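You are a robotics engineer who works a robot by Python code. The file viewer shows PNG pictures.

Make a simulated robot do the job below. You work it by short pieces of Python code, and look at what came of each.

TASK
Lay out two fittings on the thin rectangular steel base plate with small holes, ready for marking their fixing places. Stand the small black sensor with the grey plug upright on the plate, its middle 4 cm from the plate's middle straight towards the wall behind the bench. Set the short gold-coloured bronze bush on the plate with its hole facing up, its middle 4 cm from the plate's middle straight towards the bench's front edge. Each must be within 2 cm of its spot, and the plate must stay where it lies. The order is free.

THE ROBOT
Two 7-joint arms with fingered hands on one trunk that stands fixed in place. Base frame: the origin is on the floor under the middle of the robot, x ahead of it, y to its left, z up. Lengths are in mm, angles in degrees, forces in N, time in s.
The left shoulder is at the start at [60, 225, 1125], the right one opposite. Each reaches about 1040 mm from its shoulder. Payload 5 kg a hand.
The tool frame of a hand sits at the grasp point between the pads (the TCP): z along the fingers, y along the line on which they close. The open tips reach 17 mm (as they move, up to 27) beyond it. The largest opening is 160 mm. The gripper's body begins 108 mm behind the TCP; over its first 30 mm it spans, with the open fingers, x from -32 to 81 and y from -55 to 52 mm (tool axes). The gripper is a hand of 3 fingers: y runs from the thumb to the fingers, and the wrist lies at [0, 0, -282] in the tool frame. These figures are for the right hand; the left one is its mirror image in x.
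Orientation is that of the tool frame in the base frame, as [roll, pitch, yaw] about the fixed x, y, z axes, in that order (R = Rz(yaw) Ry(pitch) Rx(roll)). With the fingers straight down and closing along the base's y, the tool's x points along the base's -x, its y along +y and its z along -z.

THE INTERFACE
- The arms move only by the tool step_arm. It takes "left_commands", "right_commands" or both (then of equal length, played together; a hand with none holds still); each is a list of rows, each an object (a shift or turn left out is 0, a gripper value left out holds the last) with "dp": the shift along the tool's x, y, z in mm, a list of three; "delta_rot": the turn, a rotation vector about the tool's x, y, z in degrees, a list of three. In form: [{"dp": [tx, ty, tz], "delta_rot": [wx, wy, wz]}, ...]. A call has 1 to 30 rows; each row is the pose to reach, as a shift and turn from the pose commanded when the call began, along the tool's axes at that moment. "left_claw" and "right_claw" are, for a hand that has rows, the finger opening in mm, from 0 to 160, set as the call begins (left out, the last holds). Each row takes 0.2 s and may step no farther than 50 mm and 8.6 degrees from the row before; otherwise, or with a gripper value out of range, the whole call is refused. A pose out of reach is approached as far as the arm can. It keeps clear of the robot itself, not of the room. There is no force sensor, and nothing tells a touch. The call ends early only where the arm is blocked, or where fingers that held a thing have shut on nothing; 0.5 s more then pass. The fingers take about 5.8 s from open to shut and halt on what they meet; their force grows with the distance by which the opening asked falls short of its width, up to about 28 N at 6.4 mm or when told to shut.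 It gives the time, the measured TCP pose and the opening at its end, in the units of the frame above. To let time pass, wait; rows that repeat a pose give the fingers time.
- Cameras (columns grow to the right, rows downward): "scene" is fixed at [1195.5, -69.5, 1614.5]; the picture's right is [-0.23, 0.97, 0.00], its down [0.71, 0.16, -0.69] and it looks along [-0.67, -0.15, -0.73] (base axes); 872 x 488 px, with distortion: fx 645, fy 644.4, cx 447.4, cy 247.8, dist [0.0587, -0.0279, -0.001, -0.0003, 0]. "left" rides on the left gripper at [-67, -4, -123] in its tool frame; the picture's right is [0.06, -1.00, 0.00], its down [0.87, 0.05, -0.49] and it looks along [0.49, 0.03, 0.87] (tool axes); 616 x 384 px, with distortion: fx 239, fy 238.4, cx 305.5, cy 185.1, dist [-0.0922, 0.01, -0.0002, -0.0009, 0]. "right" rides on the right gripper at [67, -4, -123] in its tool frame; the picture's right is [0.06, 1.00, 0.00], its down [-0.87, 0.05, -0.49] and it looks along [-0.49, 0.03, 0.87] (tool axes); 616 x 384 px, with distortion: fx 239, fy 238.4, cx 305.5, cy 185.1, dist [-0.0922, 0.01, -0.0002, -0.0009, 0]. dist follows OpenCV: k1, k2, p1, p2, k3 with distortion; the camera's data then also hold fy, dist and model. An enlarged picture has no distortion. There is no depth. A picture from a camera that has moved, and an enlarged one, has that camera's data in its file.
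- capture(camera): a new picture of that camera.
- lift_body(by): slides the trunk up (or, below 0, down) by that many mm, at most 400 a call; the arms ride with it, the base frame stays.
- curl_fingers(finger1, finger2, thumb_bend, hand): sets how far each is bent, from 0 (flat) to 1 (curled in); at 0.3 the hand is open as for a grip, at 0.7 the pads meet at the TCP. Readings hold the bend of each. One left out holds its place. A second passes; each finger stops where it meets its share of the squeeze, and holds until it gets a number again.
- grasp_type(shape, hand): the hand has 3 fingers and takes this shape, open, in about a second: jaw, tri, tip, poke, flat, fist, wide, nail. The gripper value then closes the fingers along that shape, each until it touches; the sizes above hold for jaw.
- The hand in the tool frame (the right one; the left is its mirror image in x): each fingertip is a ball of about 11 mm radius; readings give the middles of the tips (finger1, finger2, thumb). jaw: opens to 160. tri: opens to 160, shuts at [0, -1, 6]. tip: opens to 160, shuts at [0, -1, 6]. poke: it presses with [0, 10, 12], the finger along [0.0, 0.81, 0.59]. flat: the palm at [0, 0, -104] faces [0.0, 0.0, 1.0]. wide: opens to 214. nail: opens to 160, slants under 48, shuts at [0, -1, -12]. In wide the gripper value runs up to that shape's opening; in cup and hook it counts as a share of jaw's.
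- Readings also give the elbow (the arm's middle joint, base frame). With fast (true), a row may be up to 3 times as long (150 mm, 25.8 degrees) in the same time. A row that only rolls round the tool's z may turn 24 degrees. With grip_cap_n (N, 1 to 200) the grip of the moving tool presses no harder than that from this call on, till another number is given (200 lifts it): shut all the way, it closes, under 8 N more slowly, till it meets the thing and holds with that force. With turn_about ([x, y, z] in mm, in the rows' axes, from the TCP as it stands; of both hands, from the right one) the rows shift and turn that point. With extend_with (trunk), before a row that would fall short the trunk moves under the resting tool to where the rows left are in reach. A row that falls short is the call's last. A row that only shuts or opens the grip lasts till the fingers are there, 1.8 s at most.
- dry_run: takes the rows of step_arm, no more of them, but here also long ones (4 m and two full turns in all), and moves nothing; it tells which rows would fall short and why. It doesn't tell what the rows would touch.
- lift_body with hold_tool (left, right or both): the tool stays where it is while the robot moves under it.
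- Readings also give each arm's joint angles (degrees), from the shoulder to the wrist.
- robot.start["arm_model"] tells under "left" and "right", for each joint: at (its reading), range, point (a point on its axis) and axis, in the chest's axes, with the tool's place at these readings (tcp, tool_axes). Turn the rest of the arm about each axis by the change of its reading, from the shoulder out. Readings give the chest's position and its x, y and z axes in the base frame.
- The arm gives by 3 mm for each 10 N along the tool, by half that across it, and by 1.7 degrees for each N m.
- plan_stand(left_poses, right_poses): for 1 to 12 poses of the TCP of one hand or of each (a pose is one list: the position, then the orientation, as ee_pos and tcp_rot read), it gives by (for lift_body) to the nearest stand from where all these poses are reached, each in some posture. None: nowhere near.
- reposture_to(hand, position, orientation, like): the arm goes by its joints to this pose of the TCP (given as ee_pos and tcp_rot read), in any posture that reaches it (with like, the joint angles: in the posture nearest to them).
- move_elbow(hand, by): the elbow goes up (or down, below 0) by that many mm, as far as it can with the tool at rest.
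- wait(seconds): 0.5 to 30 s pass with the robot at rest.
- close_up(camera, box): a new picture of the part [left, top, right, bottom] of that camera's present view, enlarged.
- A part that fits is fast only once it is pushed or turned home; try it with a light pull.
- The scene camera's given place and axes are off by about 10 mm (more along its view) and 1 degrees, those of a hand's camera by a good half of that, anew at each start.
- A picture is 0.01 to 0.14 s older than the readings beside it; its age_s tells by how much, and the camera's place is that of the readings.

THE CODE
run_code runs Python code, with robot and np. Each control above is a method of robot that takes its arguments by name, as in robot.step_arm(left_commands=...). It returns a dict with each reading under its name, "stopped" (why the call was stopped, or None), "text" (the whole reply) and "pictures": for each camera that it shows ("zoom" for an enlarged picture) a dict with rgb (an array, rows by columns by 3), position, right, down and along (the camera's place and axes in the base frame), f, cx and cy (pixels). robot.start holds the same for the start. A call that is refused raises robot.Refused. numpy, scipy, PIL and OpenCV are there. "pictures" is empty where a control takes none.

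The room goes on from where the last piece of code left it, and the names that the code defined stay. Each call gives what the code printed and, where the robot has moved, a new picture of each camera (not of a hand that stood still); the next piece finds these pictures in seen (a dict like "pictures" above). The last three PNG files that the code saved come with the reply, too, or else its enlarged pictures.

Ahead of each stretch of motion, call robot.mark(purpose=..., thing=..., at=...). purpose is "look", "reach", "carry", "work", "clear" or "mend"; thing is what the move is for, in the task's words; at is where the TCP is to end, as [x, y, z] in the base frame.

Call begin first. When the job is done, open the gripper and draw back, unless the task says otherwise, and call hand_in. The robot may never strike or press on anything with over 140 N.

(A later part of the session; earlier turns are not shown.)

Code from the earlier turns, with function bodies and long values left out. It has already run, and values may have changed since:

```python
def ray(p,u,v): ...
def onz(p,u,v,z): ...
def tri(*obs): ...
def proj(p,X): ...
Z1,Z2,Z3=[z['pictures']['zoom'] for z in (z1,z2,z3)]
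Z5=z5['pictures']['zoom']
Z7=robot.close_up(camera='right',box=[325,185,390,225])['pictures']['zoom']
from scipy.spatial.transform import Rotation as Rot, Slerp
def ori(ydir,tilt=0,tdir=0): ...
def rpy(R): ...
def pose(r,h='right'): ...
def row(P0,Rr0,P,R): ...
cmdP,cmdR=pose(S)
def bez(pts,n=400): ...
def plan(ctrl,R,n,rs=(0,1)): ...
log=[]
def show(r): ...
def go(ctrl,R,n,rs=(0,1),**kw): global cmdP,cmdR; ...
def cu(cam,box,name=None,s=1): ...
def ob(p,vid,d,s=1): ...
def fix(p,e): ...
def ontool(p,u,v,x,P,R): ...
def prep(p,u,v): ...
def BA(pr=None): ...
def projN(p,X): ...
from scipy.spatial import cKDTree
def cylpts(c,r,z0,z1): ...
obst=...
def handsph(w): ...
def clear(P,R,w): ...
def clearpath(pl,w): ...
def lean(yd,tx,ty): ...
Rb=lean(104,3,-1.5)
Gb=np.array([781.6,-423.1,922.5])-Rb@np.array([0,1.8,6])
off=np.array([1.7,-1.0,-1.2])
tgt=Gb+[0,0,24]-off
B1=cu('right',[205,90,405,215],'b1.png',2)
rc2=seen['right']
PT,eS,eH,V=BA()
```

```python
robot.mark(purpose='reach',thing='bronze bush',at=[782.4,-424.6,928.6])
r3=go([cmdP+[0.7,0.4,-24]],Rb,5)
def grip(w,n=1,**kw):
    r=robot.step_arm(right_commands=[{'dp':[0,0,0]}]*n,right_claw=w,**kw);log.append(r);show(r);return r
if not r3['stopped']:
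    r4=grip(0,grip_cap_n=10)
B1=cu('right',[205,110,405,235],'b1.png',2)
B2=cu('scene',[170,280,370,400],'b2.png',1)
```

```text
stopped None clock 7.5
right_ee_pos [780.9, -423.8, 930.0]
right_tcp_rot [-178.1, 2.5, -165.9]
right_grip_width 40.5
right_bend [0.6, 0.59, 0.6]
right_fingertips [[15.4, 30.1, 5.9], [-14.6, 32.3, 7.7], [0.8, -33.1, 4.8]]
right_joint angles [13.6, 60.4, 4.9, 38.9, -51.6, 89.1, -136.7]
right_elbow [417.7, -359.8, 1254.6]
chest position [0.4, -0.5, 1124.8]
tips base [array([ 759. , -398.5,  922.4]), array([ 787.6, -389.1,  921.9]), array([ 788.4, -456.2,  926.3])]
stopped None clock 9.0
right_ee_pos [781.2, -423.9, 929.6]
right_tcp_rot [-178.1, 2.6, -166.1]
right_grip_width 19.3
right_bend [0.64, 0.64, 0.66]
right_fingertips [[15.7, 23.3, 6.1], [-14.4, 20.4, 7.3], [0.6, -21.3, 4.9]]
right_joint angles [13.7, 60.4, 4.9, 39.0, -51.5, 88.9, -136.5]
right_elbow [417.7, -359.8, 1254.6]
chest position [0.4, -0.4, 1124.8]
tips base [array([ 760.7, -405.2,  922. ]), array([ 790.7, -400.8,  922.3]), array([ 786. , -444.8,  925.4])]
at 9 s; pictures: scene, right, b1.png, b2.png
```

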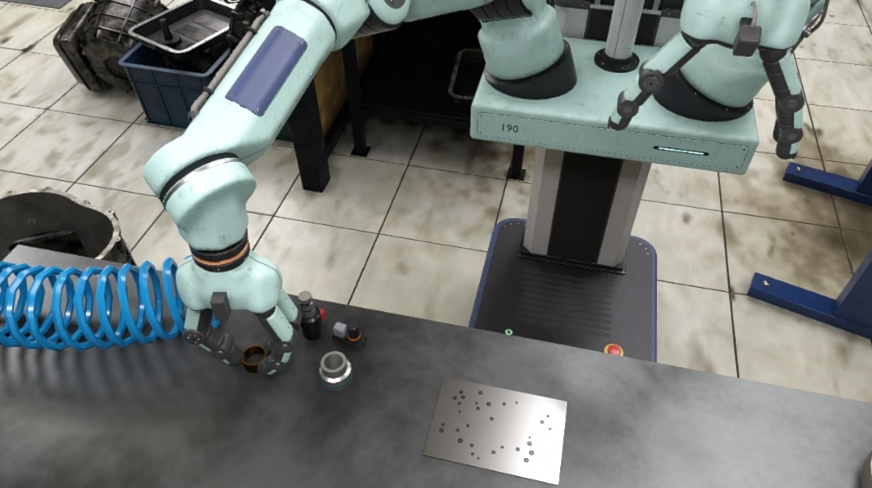

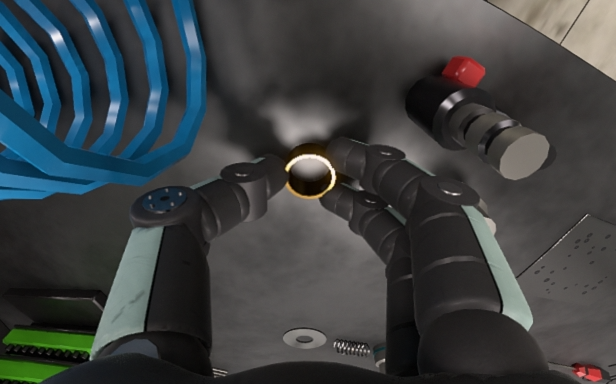

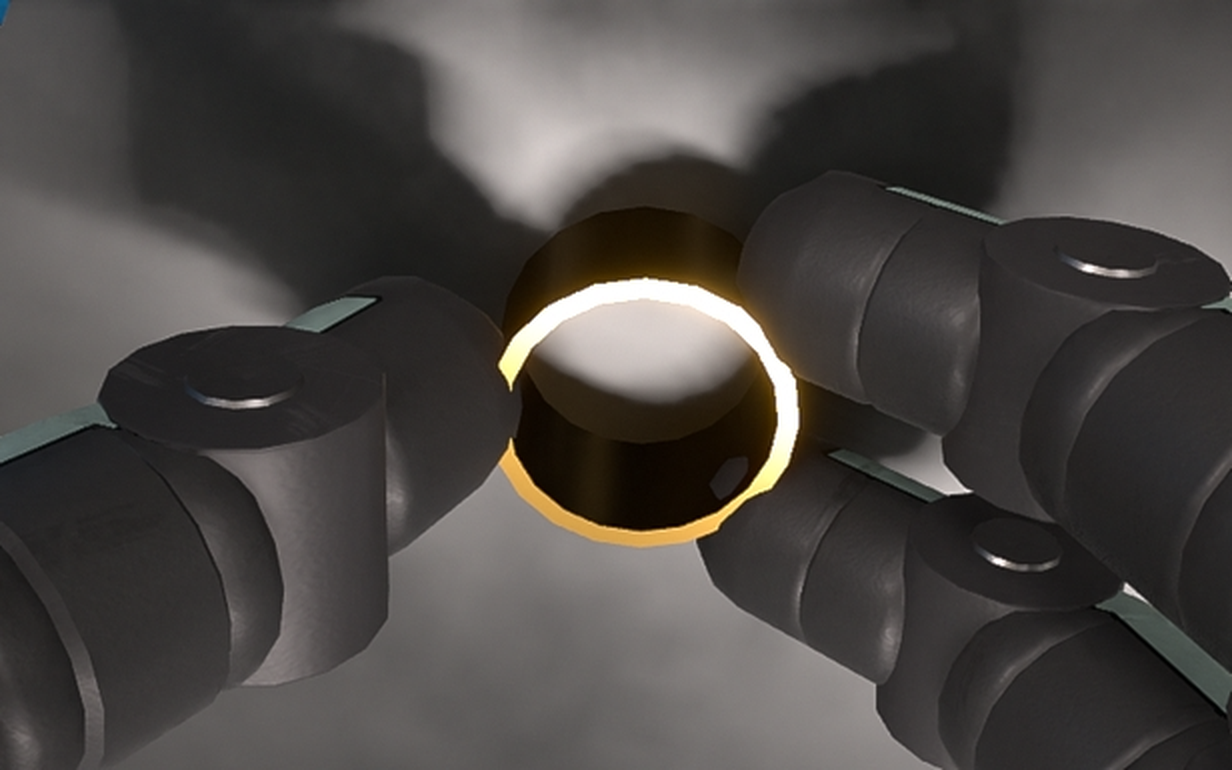

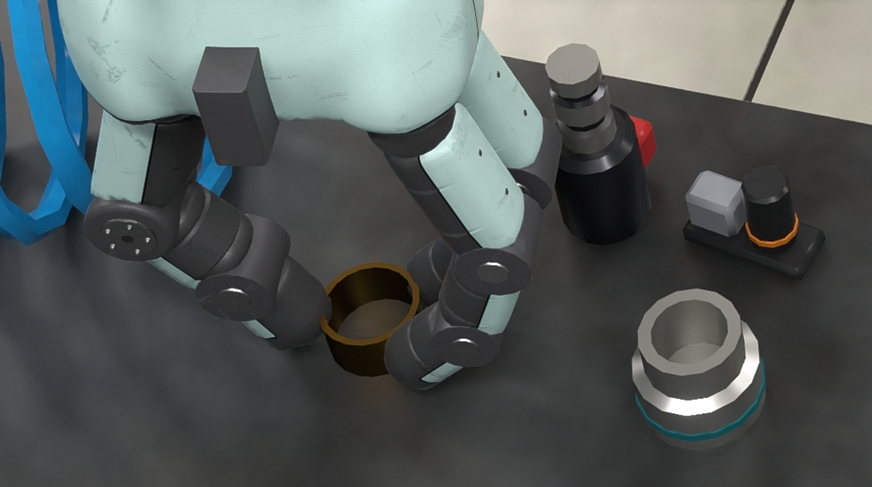

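```python
pickB=cmdP.copy()
robot.mark(purpose='carry',thing='bronze bush',at=[762,-100,932])
r5=go([cmdP+[2,0,30]],Rb,5)
B1=cu('right',[205,110,405,235],'b1.png',2)
B2=cu('scene',[170,270,370,390],'b2.png',1)
```

```text
stopped None clock 10.3
right_ee_pos [783.5, -423.6, 958.1]
right_tcp_rot [-177.9, 2.6, -166.0]
right_grip_width 19.7
right_bend [0.64, 0.64, 0.66]
right_fingertips [[15.7, 23.3, 6.1], [-14.4, 20.4, 7.3], [0.6, -21.3, 4.9]]
right_joint angles [12.4, 60.1, 3.9, 35.2, -52.5, 93.8, -139.6]
right_elbow [422.2, -351.9, 1259.0]
chest position [0.6, -0.6, 1124.8]
tips base [array([ 763. , -404.9,  950.4]), array([ 792.9, -400.5,  950.7]), array([ 788.3, -444.5,  954. ])]
at 10 s; pictures: scene, right, b1.png, b2.png
```

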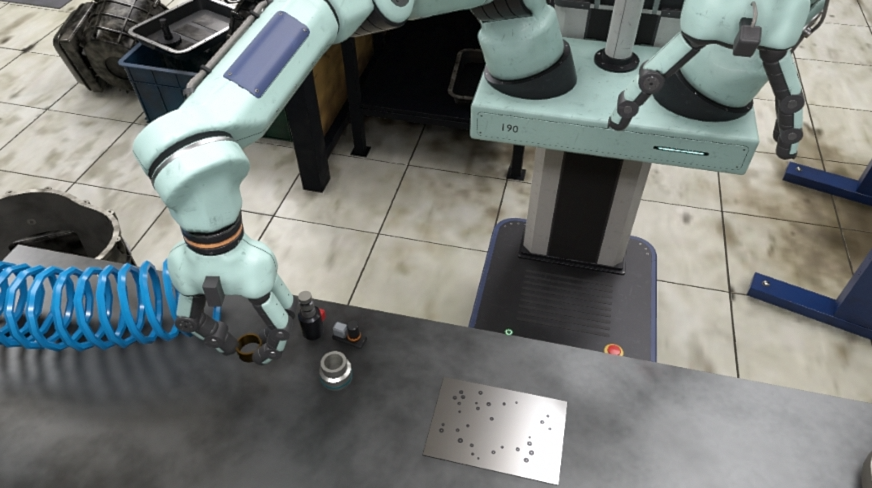

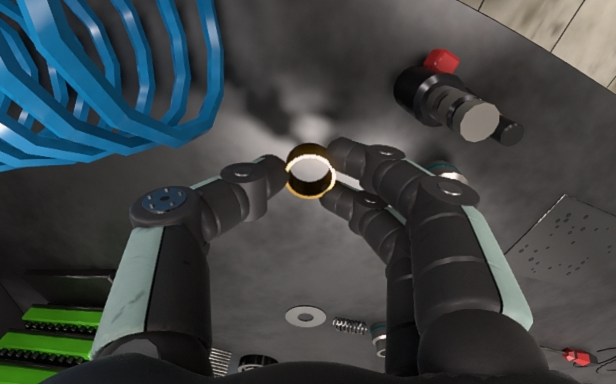

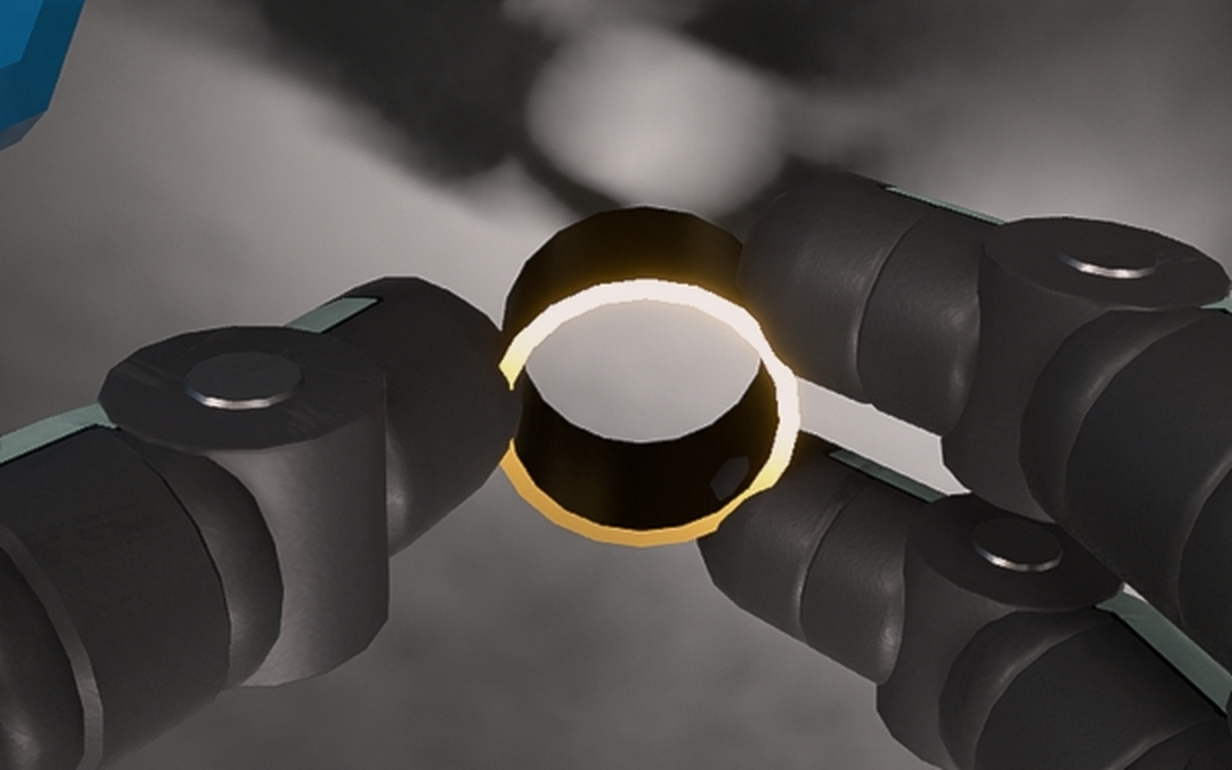

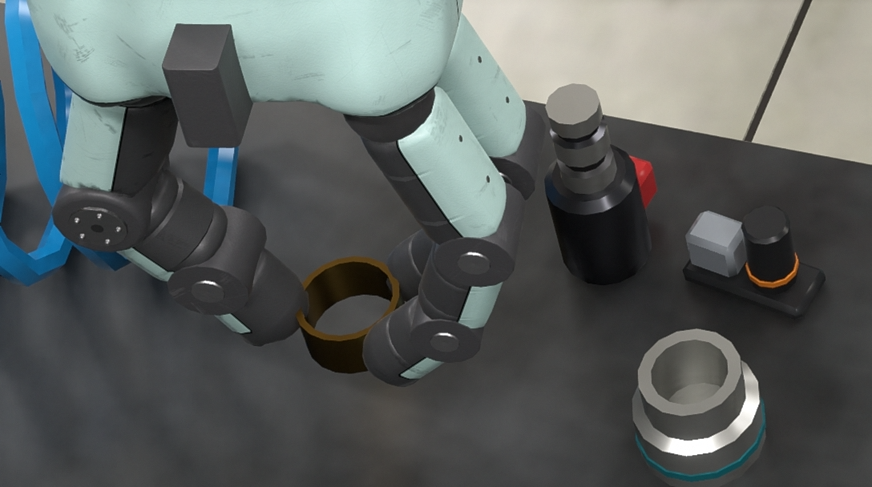

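```python
zp=PT['h5'][2]
C=[onz(fix(Z2,eS),*uv,zp) for uv in [(221,47),(714,145),(678,473),(138,356)]];PC=np.mean(C,0);print(PC)
placeB=pickB+np.array([PC[0]-40-782.7,PC[1]+422.2,2.0]);print(placeB)
ctrl=[cmdP+[4,5,75],placeB+[8,-40,110],placeB+[0,0,12]]
pl=plan(ctrl,Rb,18);print([p for p,_ in pl]);print(clearpath(pl,20))
t=robot.dry_run(right_commands=[row(cmdP,cmdR,*s) for s in pl])['text'];print(t)
if t.startswith('every'):
    robot.mark(purpose='carry',thing='bronze bush',at=[float(v) for v in placeB])
    r6=go(ctrl,Rb,18)
    C1=cu('right',[165,110,455,290],'c1.png',2)
    C2=cu('scene',[410,330,600,488],'c2.png',1)
```

```text
[802.4 -98.  909.1]
[760.4 -99.1 931.8]
[array([ 782.9, -423. ,  962.6]), array([ 783.2, -420.5,  970.5]), array([ 783.3, -412.7,  981.6]), array([ 782.9, -398. ,  992.8]), array([ 782.1, -377.3, 1002.3]), array([ 780.8, -351.9, 1009.5]), array([ 779.2, -323.1, 1014.3]), array([ 777.2, -292. , 1016.5]), array([ 775.1, -259.9, 1016.2]), array([ 772.8, -228. , 1013.2]), array([ 770.5, -197.4, 1007.6]), array([ 768.1, -169.4,  999.4]), array([ 766. , -145.2,  989. ]), array([ 764. , -125.9,  976.9]), array([ 762.4, -112.3,  964.5]), array([ 761.3, -104.1,  953.7]), array([ 760.6, -100.2,  946.3]), array([760.4, -99.1, 943.8])]
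{'coil': 17.2, 'valve': 17.0, 'steel': 47.8}
every row is in reach
right fingertips at the last pose, as now bent (base frame): [[742.0, -81.0, 935.0], [772.0, -76.0, 936.0], [767.0, -120.0, 939.0]]
stopped None clock 14.4
right_ee_pos [761.4, -99.4, 942.4]
right_tcp_rot [-177.9, 2.5, -165.9]
right_grip_width 19.7
right_bend [0.64, 0.64, 0.66]
right_fingertips [[15.7, 23.3, 6.1], [-14.4, 20.4, 7.3], [0.6, -21.3, 4.9]]
right_joint angles [-10.0, 60.6, 6.7, 55.1, -53.1, 82.2, -102.9]
right_elbow [421.0, -218.6, 1303.8]
chest position [0.7, -0.5, 1125.0]
tips base [array([740.9, -80.8, 934.8]), array([770.8, -76.3, 935. ]), array([ 766.2, -120.3,  938.3])]
at 14 s; pictures: scene, right, c1.png, c2.png
```

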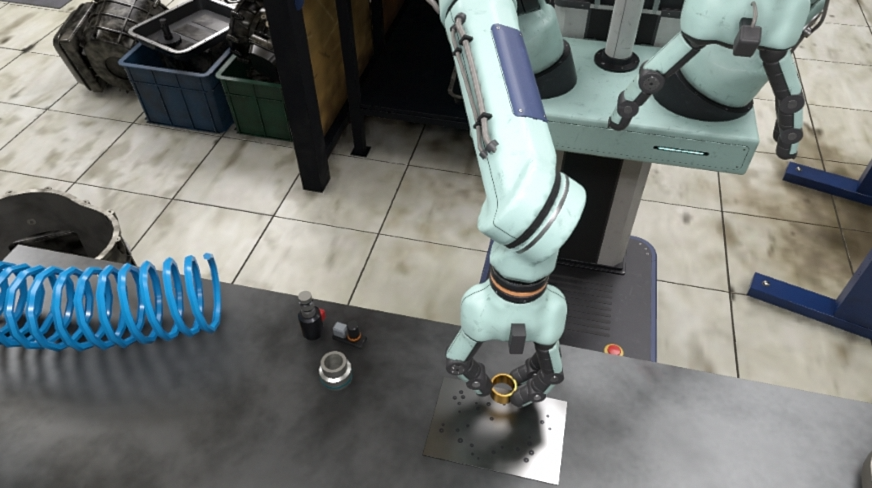

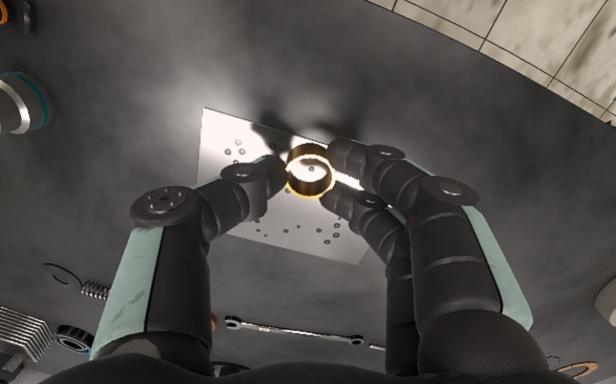

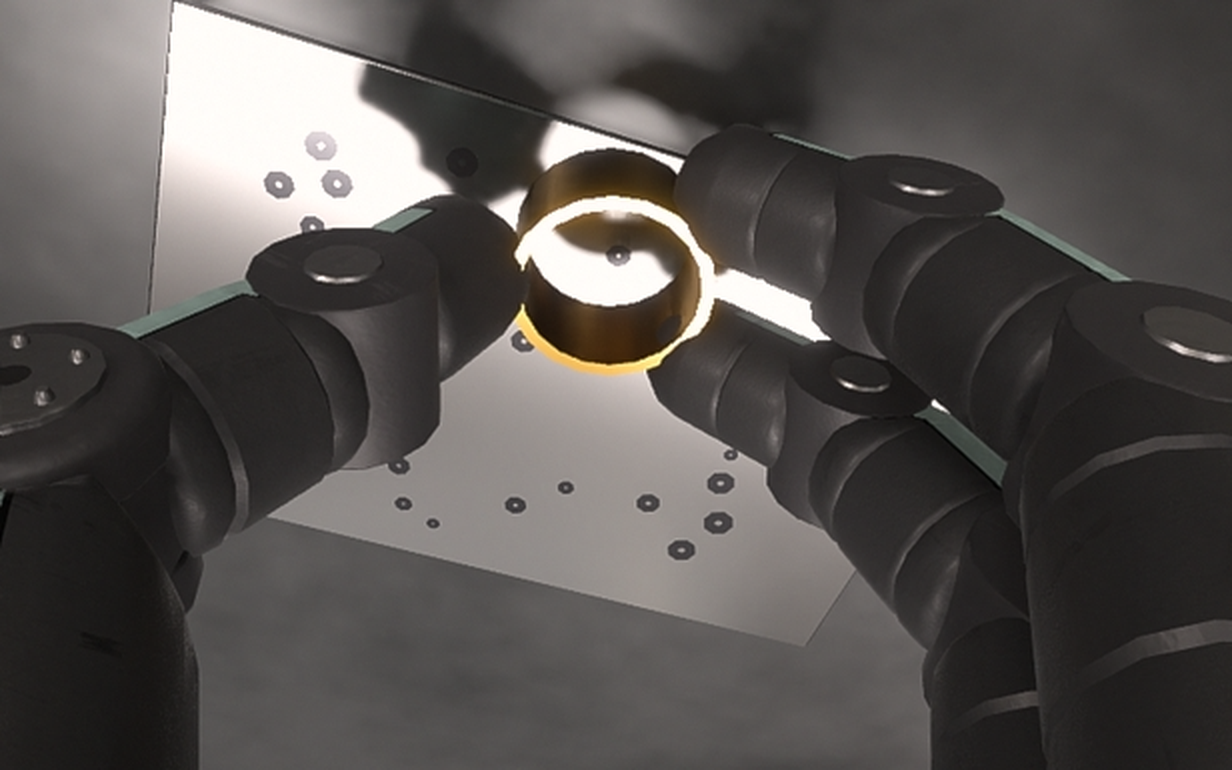

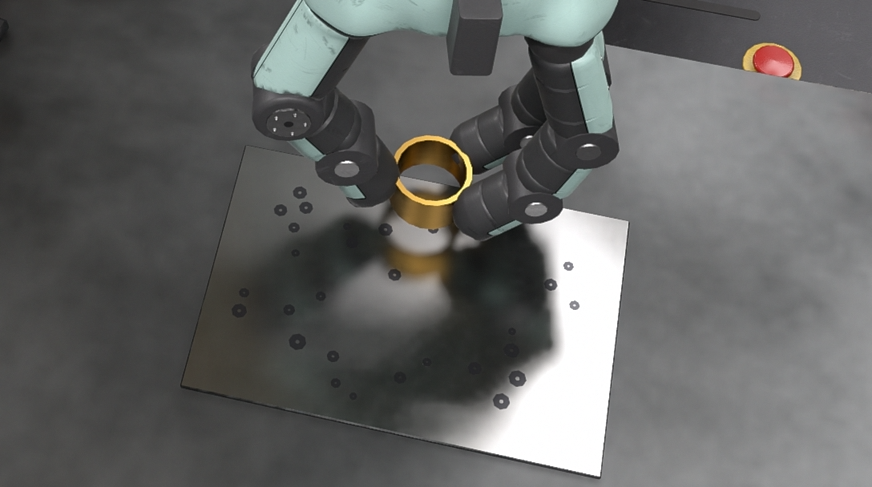

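```python
ob(C1,3,dict(h3=(320,145.5),h4=(462,162),h5=(523,341),h7=(681,550),c2=(805,646)),2)
PT,eS,eH,V=BA()
zp=PT['h5'][2];C=[onz(fix(Z2,eS),*uv,zp) for uv in [(221,47),(714,145),(678,473),(138,356)]];PC=np.mean(C,0);print(PC)
print(tri((fix(C1,eH+V[3]),615/2-.25,285/2-.25),(fix(C2,eS),433.5,170.5)))
```

```text
cost 8.724569808933904 scene [-1.22, -8.45, -7.59, 0.49, 0.13, -0.04] hand [-0.45, 0.45, -3.55, -0.25, 0.46, 0.12] J [ 14.8 -66.1 -52.   12.5 -45.5 -16.7  11.8  62.2 -51.1  11.   51.8 -11. ]
[[-0.1 -0.2  0.2  0.  -0.   0. ]
 [ 0.4  0.6  0.5 -0.   0.  -0. ]
 [-0.1 -0.1 -0.2  0.  -0.   0. ]
 [-0.1 -0.3 -0.3 -0.  -0.   0. ]]
bush [ 782.4 -422.7  925.2] [0.7 0.8 1.2]
c0 [ 748.7 -177.1  909.2] [0.7 0.8 1.2]
c2 [857.2 -17.6 909.1] [0.9 1.1 1.2]
c3 [ 857.7 -176.7  909.2] [0.7 0.9 1.2]
cyl [ 719.8 -306.8  943.5] [0.6 0.7 1.1]
plug [ 716.5 -326.7  929.6] [0.7 0.8 1.2]
steel [ 779.1 -311.1  943.4] [0.6 0.7 1.1]
valve [ 718.5 -366.9  985.5] [0.6 0.7 1. ]
[803.2 -97.3 909.2]
(array([760.8, -97.7, 937.1]), [0.1, 0.1])
at 14 s; pictures: none, as the robot has not moved
```

```python
robot.mark(purpose='carry',thing='bronze bush',at=[765,-99,931.5])
r7=go([cmdP+[4,0.3,-2],cmdP+[4,0.3,-11.2]],Rb,5)
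robot.mark(purpose='clear',thing='bronze bush',at=[765,-99,931.5])
r8=grip(38)
C1=cu('right',[165,110,455,290],'c1.png',2)
C2=cu('scene',[410,330,600,488],'c2.png',1)
```

```text
stopped None clock 15.8
right_ee_pos [766.2, -98.1, 932.1]
right_tcp_rot [-177.9, 2.6, -166.0]
right_grip_width 19.1
right_bend [0.64, 0.65, 0.66]
right_fingertips [[15.1, 22.2, 6.2], [-14.4, 20.4, 7.3], [0.6, -21.3, 4.9]]
right_joint angles [-9.8, 62.2, 6.6, 53.5, -53.0, 82.0, -103.2]
right_elbow [427.6, -211.2, 1291.1]
chest position [0.5, -0.5, 1125.1]
tips base [array([746.6, -80.4, 924.4]), array([775.6, -75. , 924.7]), array([ 771., -119.,  928.])]
stopped None clock 17.3
right_ee_pos [766.1, -98.3, 932.0]
right_tcp_rot [-178.0, 2.5, -166.0]
right_grip_width 41.6
right_bend [0.58, 0.6, 0.61]
right_fingertips [[15.2, 35.1, 6.0], [-14.6, 30.0, 6.4], [0.0, -31.4, 5.1]]
right_joint angles [-9.7, 62.2, 6.7, 53.4, -53.0, 82.1, -103.3]
right_elbow [427.6, -211.2, 1291.1]
chest position [0.5, -0.5, 1125.0]
tips base [array([743.2, -68.1, 924.1]), array([773.4, -65.8, 925.2]), array([ 773.9, -128.9,  928. ])]
at 17 s; pictures: scene, right, c1.png, c2.png
```

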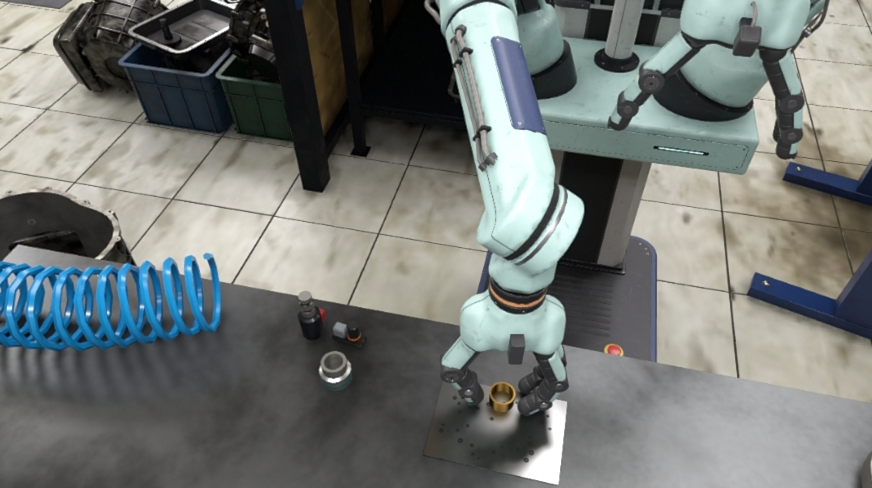

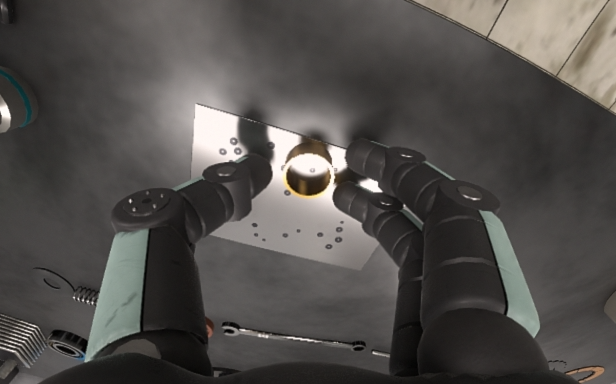

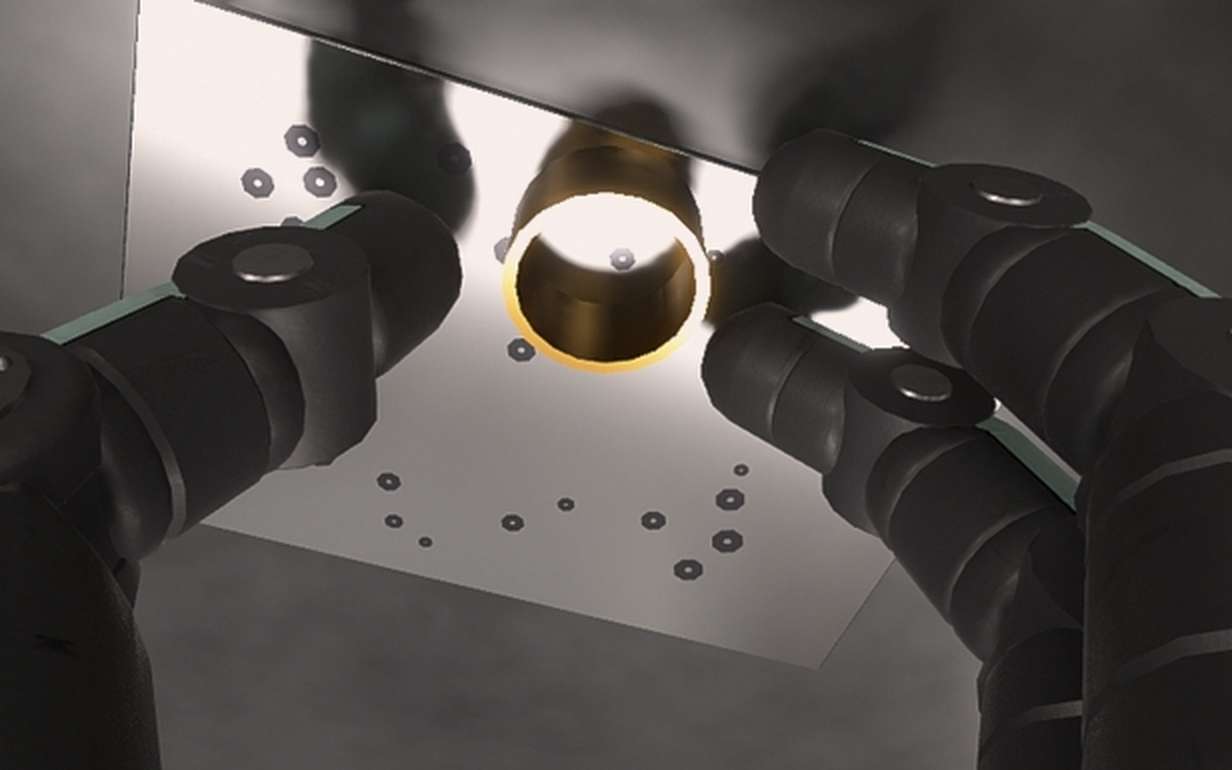

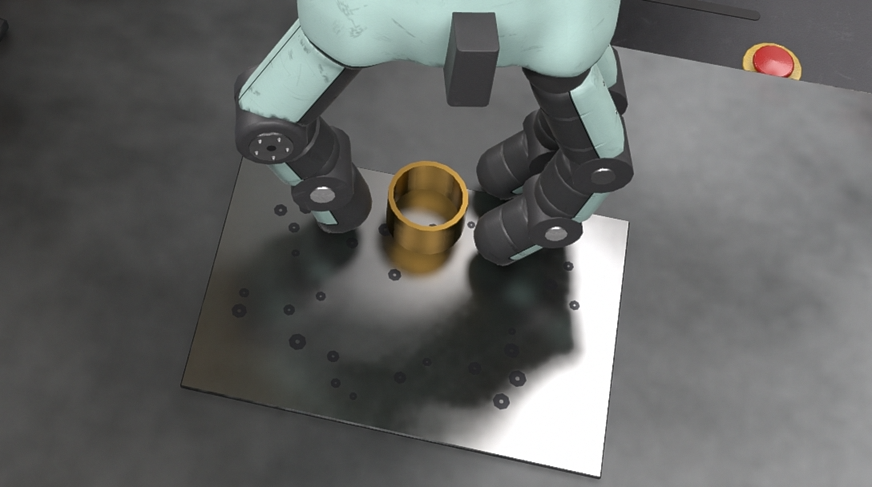

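```python
print('bush',onz(fix(C2,eS),428,196,926.9))
f5=fix(Z5,eS);f7=fix(Z7,eH+V[0])
cy=PT['cyl'];a=(cy-PT['plug'])*[1,1,0];a/=np.linalg.norm(a);nn=np.array([a[1],-a[0],0])
sn=lambda X:np.array([(X-cy)@a,(X-cy)@nn,X[2]])
print('axis',np.degrees(np.arctan2(a[1],a[0])))
print('plug top',[sn(onz(f5,*uv,929.6)) for uv in [(277,221),(366,251),(403,194),(308,167)]],[sn(onz(f7,u/2,v/2,929.6)) for u,v in [(491,403),(626,429),(591,509),(457,485)]])
print('plug shoulder',[sn(onz(f5,*uv,927.6)) for uv in [(270,236),(363,268)]],[sn(onz(f7,u/2,v/2,927.6)) for u,v in [(493,375),(630,401)]])
print('flange',[sn(onz(f5,*uv,911)) for uv in [(262,308),(540,410),(601,315)]],[sn(onz(f7,u/2,v/2,911)) for u,v in [(450,270),(855,350),(388,405)]])
print('cyl',[sn(onz(f5,*uv,942)) for uv in [(401,197),(517,195)]])
print('steel',sn(PT['steel']),'valve',sn(PT['valve']))
f1=fix(Z1,eS)
print('steel r top',[np.linalg.norm((onz(f1,*uv,943.4)-PT['steel'])[:2]) for uv in [(494,330),(588,318),(541,286),(541,363)]])
for z in (924,927,930):print(z,[np.linalg.norm((onz(f1,*uv,z)-PT['steel'])[:2]).round(1) for uv in [(488,358),(606,345),(545,401)]])
for z in (950,954,958):print(z,[np.linalg.norm((onz(f1,*uv,z)-PT['valve'])[:2]).round(1) for uv in [(408,155),(492,142),(450,180)]])
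```

```text
bush [766.5 -98.4 926.9]
axis 80.5754426424939
plug top [array([-27. ,   5.1, 929.6]), array([-13.2,   4.9, 929.6]), array([-13.2,  -5.6, 929.6]), array([-27.6,  -4.7, 929.6])] [array([-26.8,  -4.9, 929.6]), array([-13. ,  -4.9, 929.6]), array([-13.2,   4.9, 929.6]), array([-27. ,   5.1, 929.6])]
plug shoulder [array([-27.6,   6.5, 927.6]), array([-13.1,   6.4, 927.6])] [array([-26.9,  -6.9, 927.6]), array([-12.9,  -6.9, 927.6])]
flange [array([-30.5,   7.7, 911. ]), array([ 13.2,   8.2, 911. ]), array([ 13.6,  -9.3, 911. ])] [array([-28.7,  -7.8, 911. ]), array([ 14.4,  -7.8, 911. ]), array([-29.7,   9.2, 911. ])]
cyl [array([ -7.5,   2.7, 942. ]), array([  6.9,  -3.6, 942. ])]
steel [  5.5  59.2 943.4] valve [-59.5   8.5 985.5]
steel r top [np.float64(15.80523075285616), np.float64(15.385195159705052), np.float64(15.132025381639837), np.float64(15.625861539398146)]
924 [np.float64(20.6), np.float64(19.5), np.float64(17.9)]
927 [np.float64(20.1), np.float64(19.7), np.float64(19.8)]
930 [np.float64(19.8), np.float64(20.0), np.float64(21.7)]
950 [np.float64(14.6), np.float64(15.4), np.float64(17.1)]
954 [np.float64(15.2), np.float64(16.7), np.float64(20.3)]
958 [np.float64(16.4), np.float64(18.5), np.float64(23.5)]
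at 17 s; pictures: none, as the robot has not moved
```

```python
ZB=907.3
def boxpts(s0,s1,n0,z0,z1):
    return np.array([[*(cy+s*a+n*nn)[:2],z] for s in np.linspace(s0,s1,int(s1-s0)+1) for n in np.linspace(-n0,n0,9) for z in np.linspace(z0,z1,int(z1-z0)+1)])
obst['valve']=cKDTree(np.r_[cylpts(PT['valve'],16,ZB,952),cylpts(PT['valve'],9,950,986),cylpts(PT['valve']+[-21,3,0],9,ZB,950)])
obst['steel']=cKDTree(np.r_[cylpts(PT['steel'],20,ZB,928),cylpts(PT['steel'],15.5,925,943.5)])
obst['sensor']=cKDTree(np.r_[cylpts(cy,7.9,912,943),cylpts(cy,9,916,919),boxpts(-29,-11,7,912,929),boxpts(-30,14.5,9,908,912)])
def sgrasp(yd,tilt,az,s=-9.5,n=0,zlow=921.5):
    R=ori(yd,tilt,az);M=cy+s*a+n*nn
    P=M-R@np.array([0,-0.5,6]);P[2]=zlow-(R@np.array([15,16.5,6.3]))[2]
    return P,R
for yd in (170,165,160):
  for az in (30,45,60,80):
    P,R=sgrasp(yd,11.5,az)
    tips=[sn(P+R@np.array(t)) for t in ([15,16.5,6.3],[-15,16.5,6.3],[0,-17,5])]
    seq=[(cmdP+[0,-20,70],Rb),(P-R[:,2]*70,R),(P,R)]
    t=robot.dry_run(right_commands=[row(cmdP,cmdR,*s) for s in seq])['text'].split('\n')[0]
    print(yd,az,clearpath([(P+[0,0,z],R) for z in range(0,60,5)],27),tips,t[:200])
```

```text
170 30 {'coil': 128.6, 'valve': 17.5, 'steel': 6.3, 'sensor': 4.7} [array([-24. , -16.8, 921.5]), array([  5.8, -16.7, 925.3]), array([-10. ,  16.1, 929.8])] every row is in reach
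170 45 {'coil': 124.4, 'valve': 17.6, 'steel': 5.4, 'sensor': 4.8} [array([-23.9, -16.9, 921.5]), array([  5.7, -16.8, 926.4]), array([-10. ,  16.3, 929.1])] every row is in reach
170 60 {'coil': 121.5, 'valve': 17.7, 'steel': 4.3, 'sensor': 4.9} [array([-23.9, -17. , 921.5]), array([  5.6, -16.9, 927.1]), array([-10. ,  16.4, 927.9])] right hand would fall short: row 2, 3 (row 2: joint 7 at its end (1 is at the shoulder); short by 12.0 mm and 4.0 degrees; another posture of the arm reaches the last pose; with extend_with the robot 
170 80 {'coil': 120.2, 'valve': 17.6, 'steel': 2.0, 'sensor': 5.0} [array([-24. , -17.1, 921.5]), array([  5.4, -16.9, 927.5]), array([ -9.9,  16.5, 925.8])] right hand would fall short: row 2, 3 (row 2: joint 7 at its end (1 is at the shoulder); short by 24.0 mm and 8.0 degrees; another posture of the arm reaches the last pose; with extend_with the robot 
165 30 {'coil': 124.4, 'valve': 20.0, 'steel': 7.8, 'sensor': 4.6} [array([-22.5, -18. , 921.5]), array([  7.1, -15.4, 925.7]), array([-11.4,  16.1, 929.6])] every row is in reach
165 45 {'coil': 120.8, 'valve': 20.1, 'steel': 7.1, 'sensor': 4.6} [array([-22.4, -18.1, 921.5]), array([  7.1, -15.5, 926.7]), array([-11.4,  16.2, 928.7])] every row is in reach
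165 60 {'coil': 117.9, 'valve': 20.2, 'steel': 6.0, 'sensor': 4.8} [array([-22.4, -18.2, 921.5]), array([  6.9, -15.5, 927.3]), array([-11.4,  16.3, 927.4])] every row is in reach
165 80 {'coil': 116.6, 'valve': 20.1, 'steel': 3.8, 'sensor': 4.9} [array([-22.4, -18.4, 921.5]), array([  6.8, -15.5, 927.5]), array([-11.3,  16.4, 925.2])] right hand would fall short: row 2, 3 (row 2: joint 7 at its end (1 is at the shoulder); short by 14.0 mm and 4.0 degrees; another posture of the arm reaches the last pose; with extend_with the robot 
160 30 {'coil': 119.8, 'valve': 17.6, 'steel': 8.9, 'sensor': 4.3} [array([-20.8, -19.1, 921.5]), array([  8.4, -13.9, 926.1]), array([-12.8,  15.9, 929.4])] every row is in reach
160 45 {'coil': 116.9, 'valve': 17.4, 'steel': 8.4, 'sensor': 4.4} [array([-20.7, -19.2, 921.5]), array([  8.3, -14. , 926.9]), array([-12.8,  16. , 928.3])] every row is in reach
160 60 {'coil': 114.3, 'valve': 17.7, 'steel': 7.5, 'sensor': 4.5} [array([-20.7, -19.3, 921.5]), array([  8.2, -14. , 927.4]), array([-12.8,  16.1, 926.9])] every row is in reach
160 80 {'coil': 113.0, 'valve': 18.5, 'steel': 6.0, 'sensor': 4.4} [array([-20.8, -19.5, 921.5]), array([  8.1, -14. , 927.4]), array([-12.7,  16.2, 924.6])] right hand would fall short: row 2 (row 2: joint 7 at its end (1 is at the shoulder); short by 5.0 mm and 1.0 degrees; another posture of the arm reaches the last pose; with extend_with the robot look
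at 17 s; pictures: scene
```

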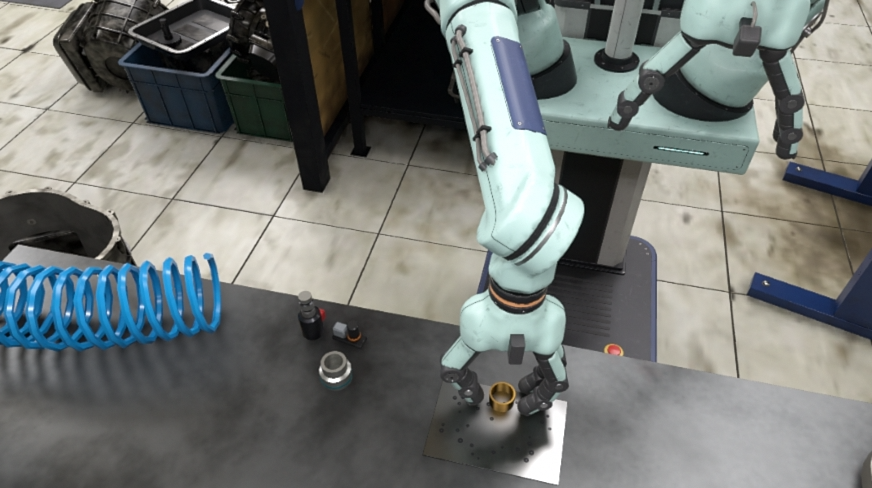

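```python
obst['bush']=cKDTree(cylpts([766.5,-98.4],16,909,927))
Gs,Rs=sgrasp(165,12,52,s=-9);print(Gs)
Rz=lambda d:Rot.from_euler('z',d,degrees=True).as_matrix()
Rp=Rz(-46)@Rs
mid=cy-7.7*a
Ps=np.array([PC[0]+40,PC[1],0])+Rz(-46)@((Gs-mid)*[1,1,0])+[0,0,Gs[2]+2];print(Ps)
off=np.array([1.2,-0.2,-0.7])
hov=Gs+[-2,0,45]-off
ctrl=[cmdP+[0,0,95],hov+[5,60,60],hov]
pl=plan(ctrl,Rs,19,(0.1,0.95))
print(clearpath(pl[:4],34),clearpath(pl[4:],30),max(np.degrees(Rot.from_matrix(x[1].T@y[1]).magnitude()) for x,y in zip(pl,pl[1:])))
print([p for p,_ in pl])
seq=pl+[(Gs-off,Rs),(Gs+[0,5,55],Rs),(Ps+[-5,-30,50],Rp),(Ps+[3,0,0],Rp),(Ps+[-10,0,70],Rp)]
t=robot.dry_run(right_commands=[row(cmdP,cmdR,*s) for s in seq])['text'];print(t)
def play(pl,**kw):
    global cmdP,cmdR
    r=robot.step_arm(right_commands=[row(cmdP,cmdR,*s) for s in pl],**kw)
    if r['stopped']: print(r['text']);cmdP,cmdR=pose(r)
    else: cmdP,cmdR=pl[-1]
    log.append(r);show(r);return r
if t.startswith('every') and min(clearpath(pl[4:],40).values())>8:
    robot.mark(purpose='reach',thing='black sensor with the grey plug',at=[float(v) for v in Gs])
    r9=play(pl)
    D1=cu('right',[185,70,425,220],'d1.png',2)
    D2=cu('scene',[250,260,450,400],'d2.png',1)
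```

```text
[ 717.1 -316.6  931.9]
[840.6 -97.8 933.9]
{'coil': 299.3, 'valve': 188.0, 'steel': 128.6, 'sensor': 142.0, 'bush': 0.7} {'coil': 125.4, 'valve': 26.2, 'steel': 28.5, 'sensor': 24.2, 'bush': 29.7} 5.9926896386927275
[array([764.4, -98.8, 934.4]), array([764.3, -99.1, 940. ]), array([ 763.9, -100.5,  949. ]), array([ 762.9, -104.2,  960.9]), array([ 760.8, -111.5,  974.2]), array([ 757.5, -123.3,  987.3]), array([ 753.1, -139.3,  998.4]), array([ 748. , -158.4, 1006.8]), array([ 742.5, -179.5, 1012.3]), array([ 736.9, -201.4, 1014.8]), array([ 731.6, -223.2, 1014.6]), array([ 726.8, -244. , 1012.1]), array([ 722.6, -263. , 1007.5]), array([ 719.3, -279.7, 1001.6]), array([ 716.9, -293.3,  994.8]), array([ 715.3, -303.7,  988.2]), array([ 714.4, -310.9,  982.6]), array([ 714. , -315. ,  978.9]), array([ 713.9, -316.4,  977.6])]
every row is in reach
right fingertips at the last pose, as now bent (base frame): [[804.0, -75.0, 991.0], [832.0, -65.0, 997.0], [848.0, -125.0, 1000.0]]
stopped None clock 21.5
right_ee_pos [715.1, -317.9, 976.3]
right_tcp_rot [-175.2, 11.0, -104.9]
right_grip_width 38.6
right_bend [0.6, 0.6, 0.61]
right_fingertips [[14.6, 29.6, 6.1], [-14.6, 30.0, 6.4], [0.0, -31.4, 5.1]]
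right_joint angles [28.2, 44.5, 35.7, 75.3, -59.9, 74.5, -172.3]
right_elbow [338.8, -432.3, 1332.8]
chest position [0.6, -0.7, 1124.9]
tips base [array([ 683.8, -322.7,  965.1]), array([ 690.8, -294.9,  970.4]), array([ 745.9, -325.6,  973.9])]
at 21 s; pictures: scene, right, d1.png, d2.png
```

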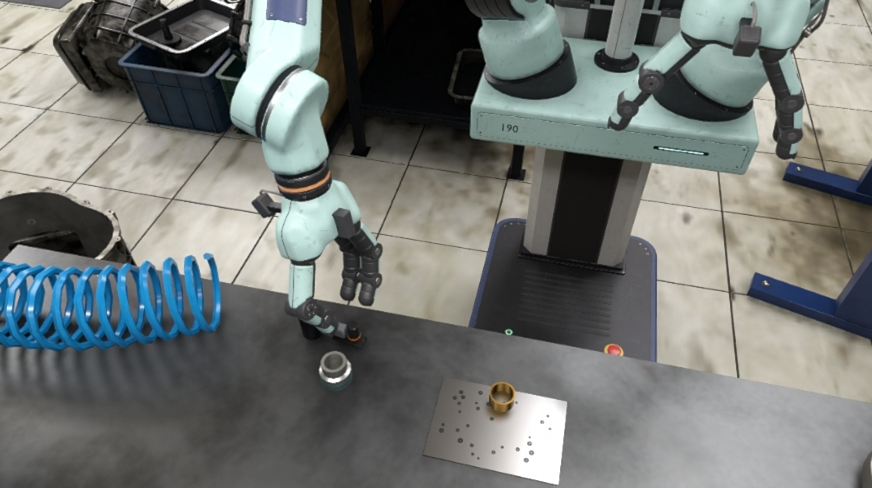

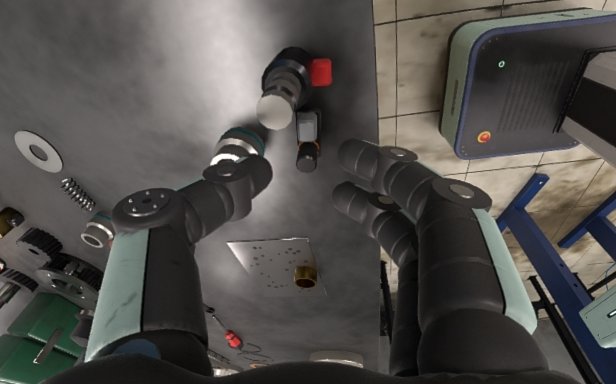

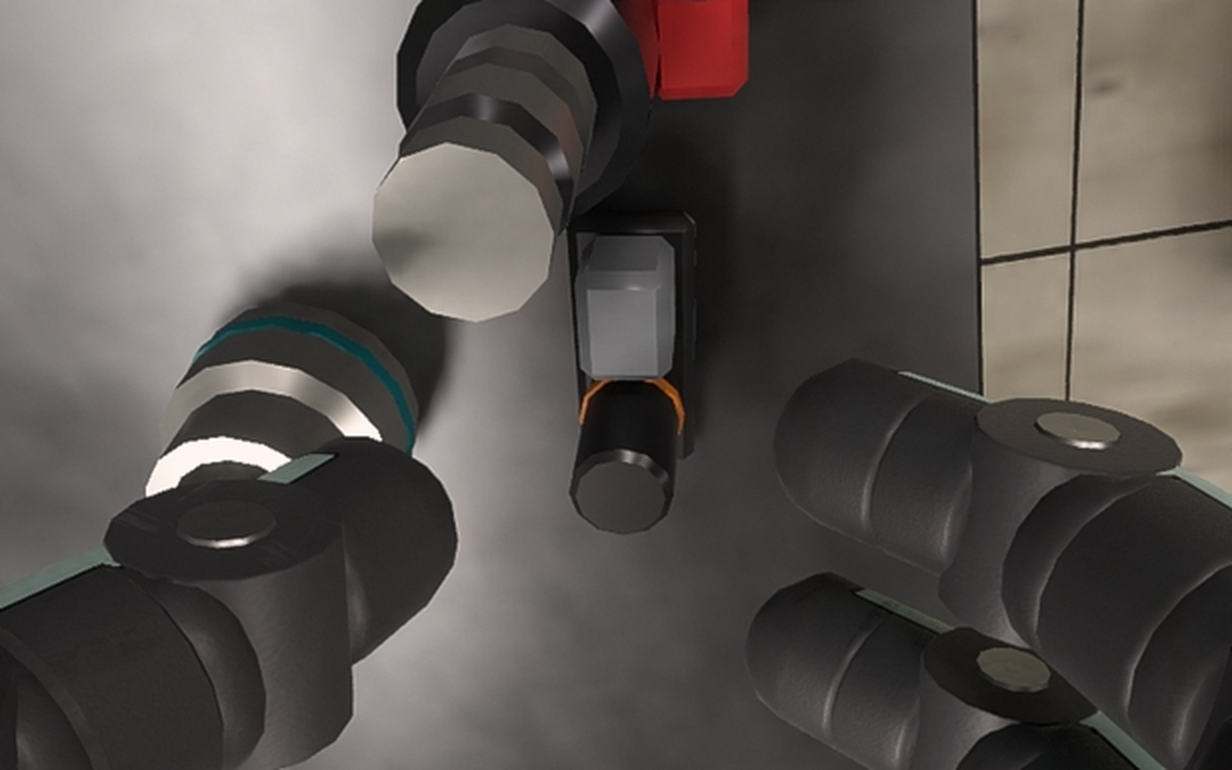

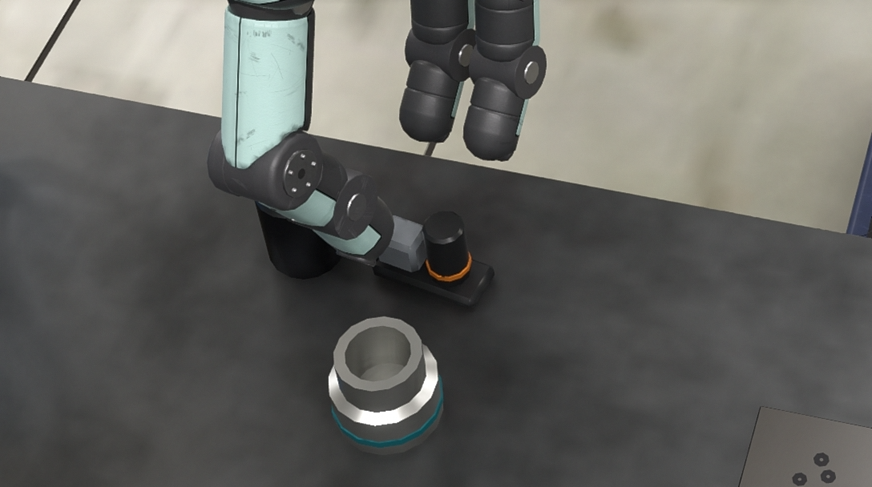

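```python
print([proj(fix(D1,eH),PT[k])*2 for k in ('cyl','plug','valve')],rpy(Rs))
ob(D1,4,dict(cyl=(620,497),plug=(623,332),valve=(464,232)),2)
PT,eS,eH,V=BA()
cy=PT['cyl'];Gs,Rs2=sgrasp(164,12,51,s=-9,zlow=921.2);print(Gs)
off=np.array([1.0,-0.8,-0.5])
pl=plan([Gs-off],Rs2,8)
print(robot.dry_run(right_commands=[row(cmdP,cmdR,*s) for s in pl])['text'],clearpath([(P+off,R) for P,R in pl],27))
```

```text
[array([621.3, 485.8]), array([623.4, 319.9]), array([461.2, 213.1])] [-175.3   11.  -104.5]
cost 10.394994510551156 scene [-1.26, -7.68, -8.11, 0.57, 0.17, -0.07] hand [-0.15, 0.44, -4.0, -0.27, 0.49, 0.14] J [ 15.1 -65.7 -52.4  12.8 -45.1 -17.2  12.   62.6 -51.6  11.2  52.2 -11.4]
[[-0.  -0.3  0.2  0.  -0.   0. ]
 [ 0.6  0.6  0.4 -0.   0.  -0. ]
 [ 0.1 -0.  -0.3  0.  -0.   0. ]
 [ 0.1 -0.1 -0.3 -0.   0.   0. ]
 [-0.1 -0.7 -0.3  0.   0.  -0. ]]
bush [ 782.2 -422.1  925.6] [0.6 0.7 1.1]
c0 [ 748.5 -176.5  909.8] [0.6 0.7 1.1]
c2 [857.1 -17.  909.7] [0.8 1.  1.1]
c3 [ 857.5 -176.   909.8] [0.7 0.8 1.1]
cyl [ 719.7 -306.3  944.1] [0.5 0.6 1. ]
plug [ 716.4 -326.   930.2] [0.6 0.6 1.1]
steel [ 778.9 -310.5  943.8] [0.6 0.6 1.1]
valve [ 718.2 -366.3  985.9] [0.5 0.6 1. ]
[ 717.  -316.   931.6]
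every row is in reach
right fingertips at the last pose, as now bent (base frame): [[685.0, -320.0, 920.0], [693.0, -292.0, 926.0], [747.0, -323.0, 929.0]] {'coil': 118.9, 'valve': 20.3, 'steel': 6.7, 'sensor': 4.4, 'bush': 179.6}
at 21 s; pictures: scene
```

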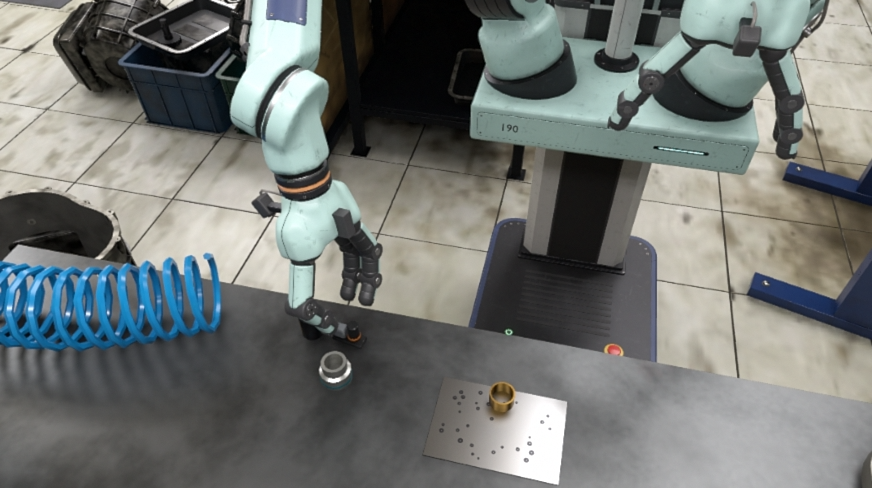

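```python
Rs=Rs2;Gs=Gs+[0,0,0.4]
robot.mark(purpose='reach',thing='black sensor with the grey plug',at=[float(v) for v in Gs])
r10=go([Gs-off],Rs,8,right_claw=28)
D1=cu('right',[185,100,425,250],'d1.png',2)
D2=cu('scene',[270,285,430,395],'d2.png',1)
```

```text
stopped None clock 23.4
right_ee_pos [716.9, -316.2, 934.5]
right_tcp_rot [-175.4, 10.9, -105.6]
right_grip_width 29.9
right_bend [0.63, 0.63, 0.62]
right_fingertips [[15.2, 23.8, 6.5], [-15.0, 25.9, 6.2], [-0.5, -25.5, 5.3]]
right_joint angles [28.7, 47.4, 34.3, 76.7, -60.3, 69.5, -169.0]
right_elbow [346.5, -434.8, 1315.0]
chest position [0.3, -0.5, 1124.9]
tips base [array([ 691. , -322.8,  923.4]), array([ 696.9, -293.7,  929.2]), array([ 742.1, -322.1,  931.4])]
at 23 s; pictures: scene, right, d1.png, d2.png
```

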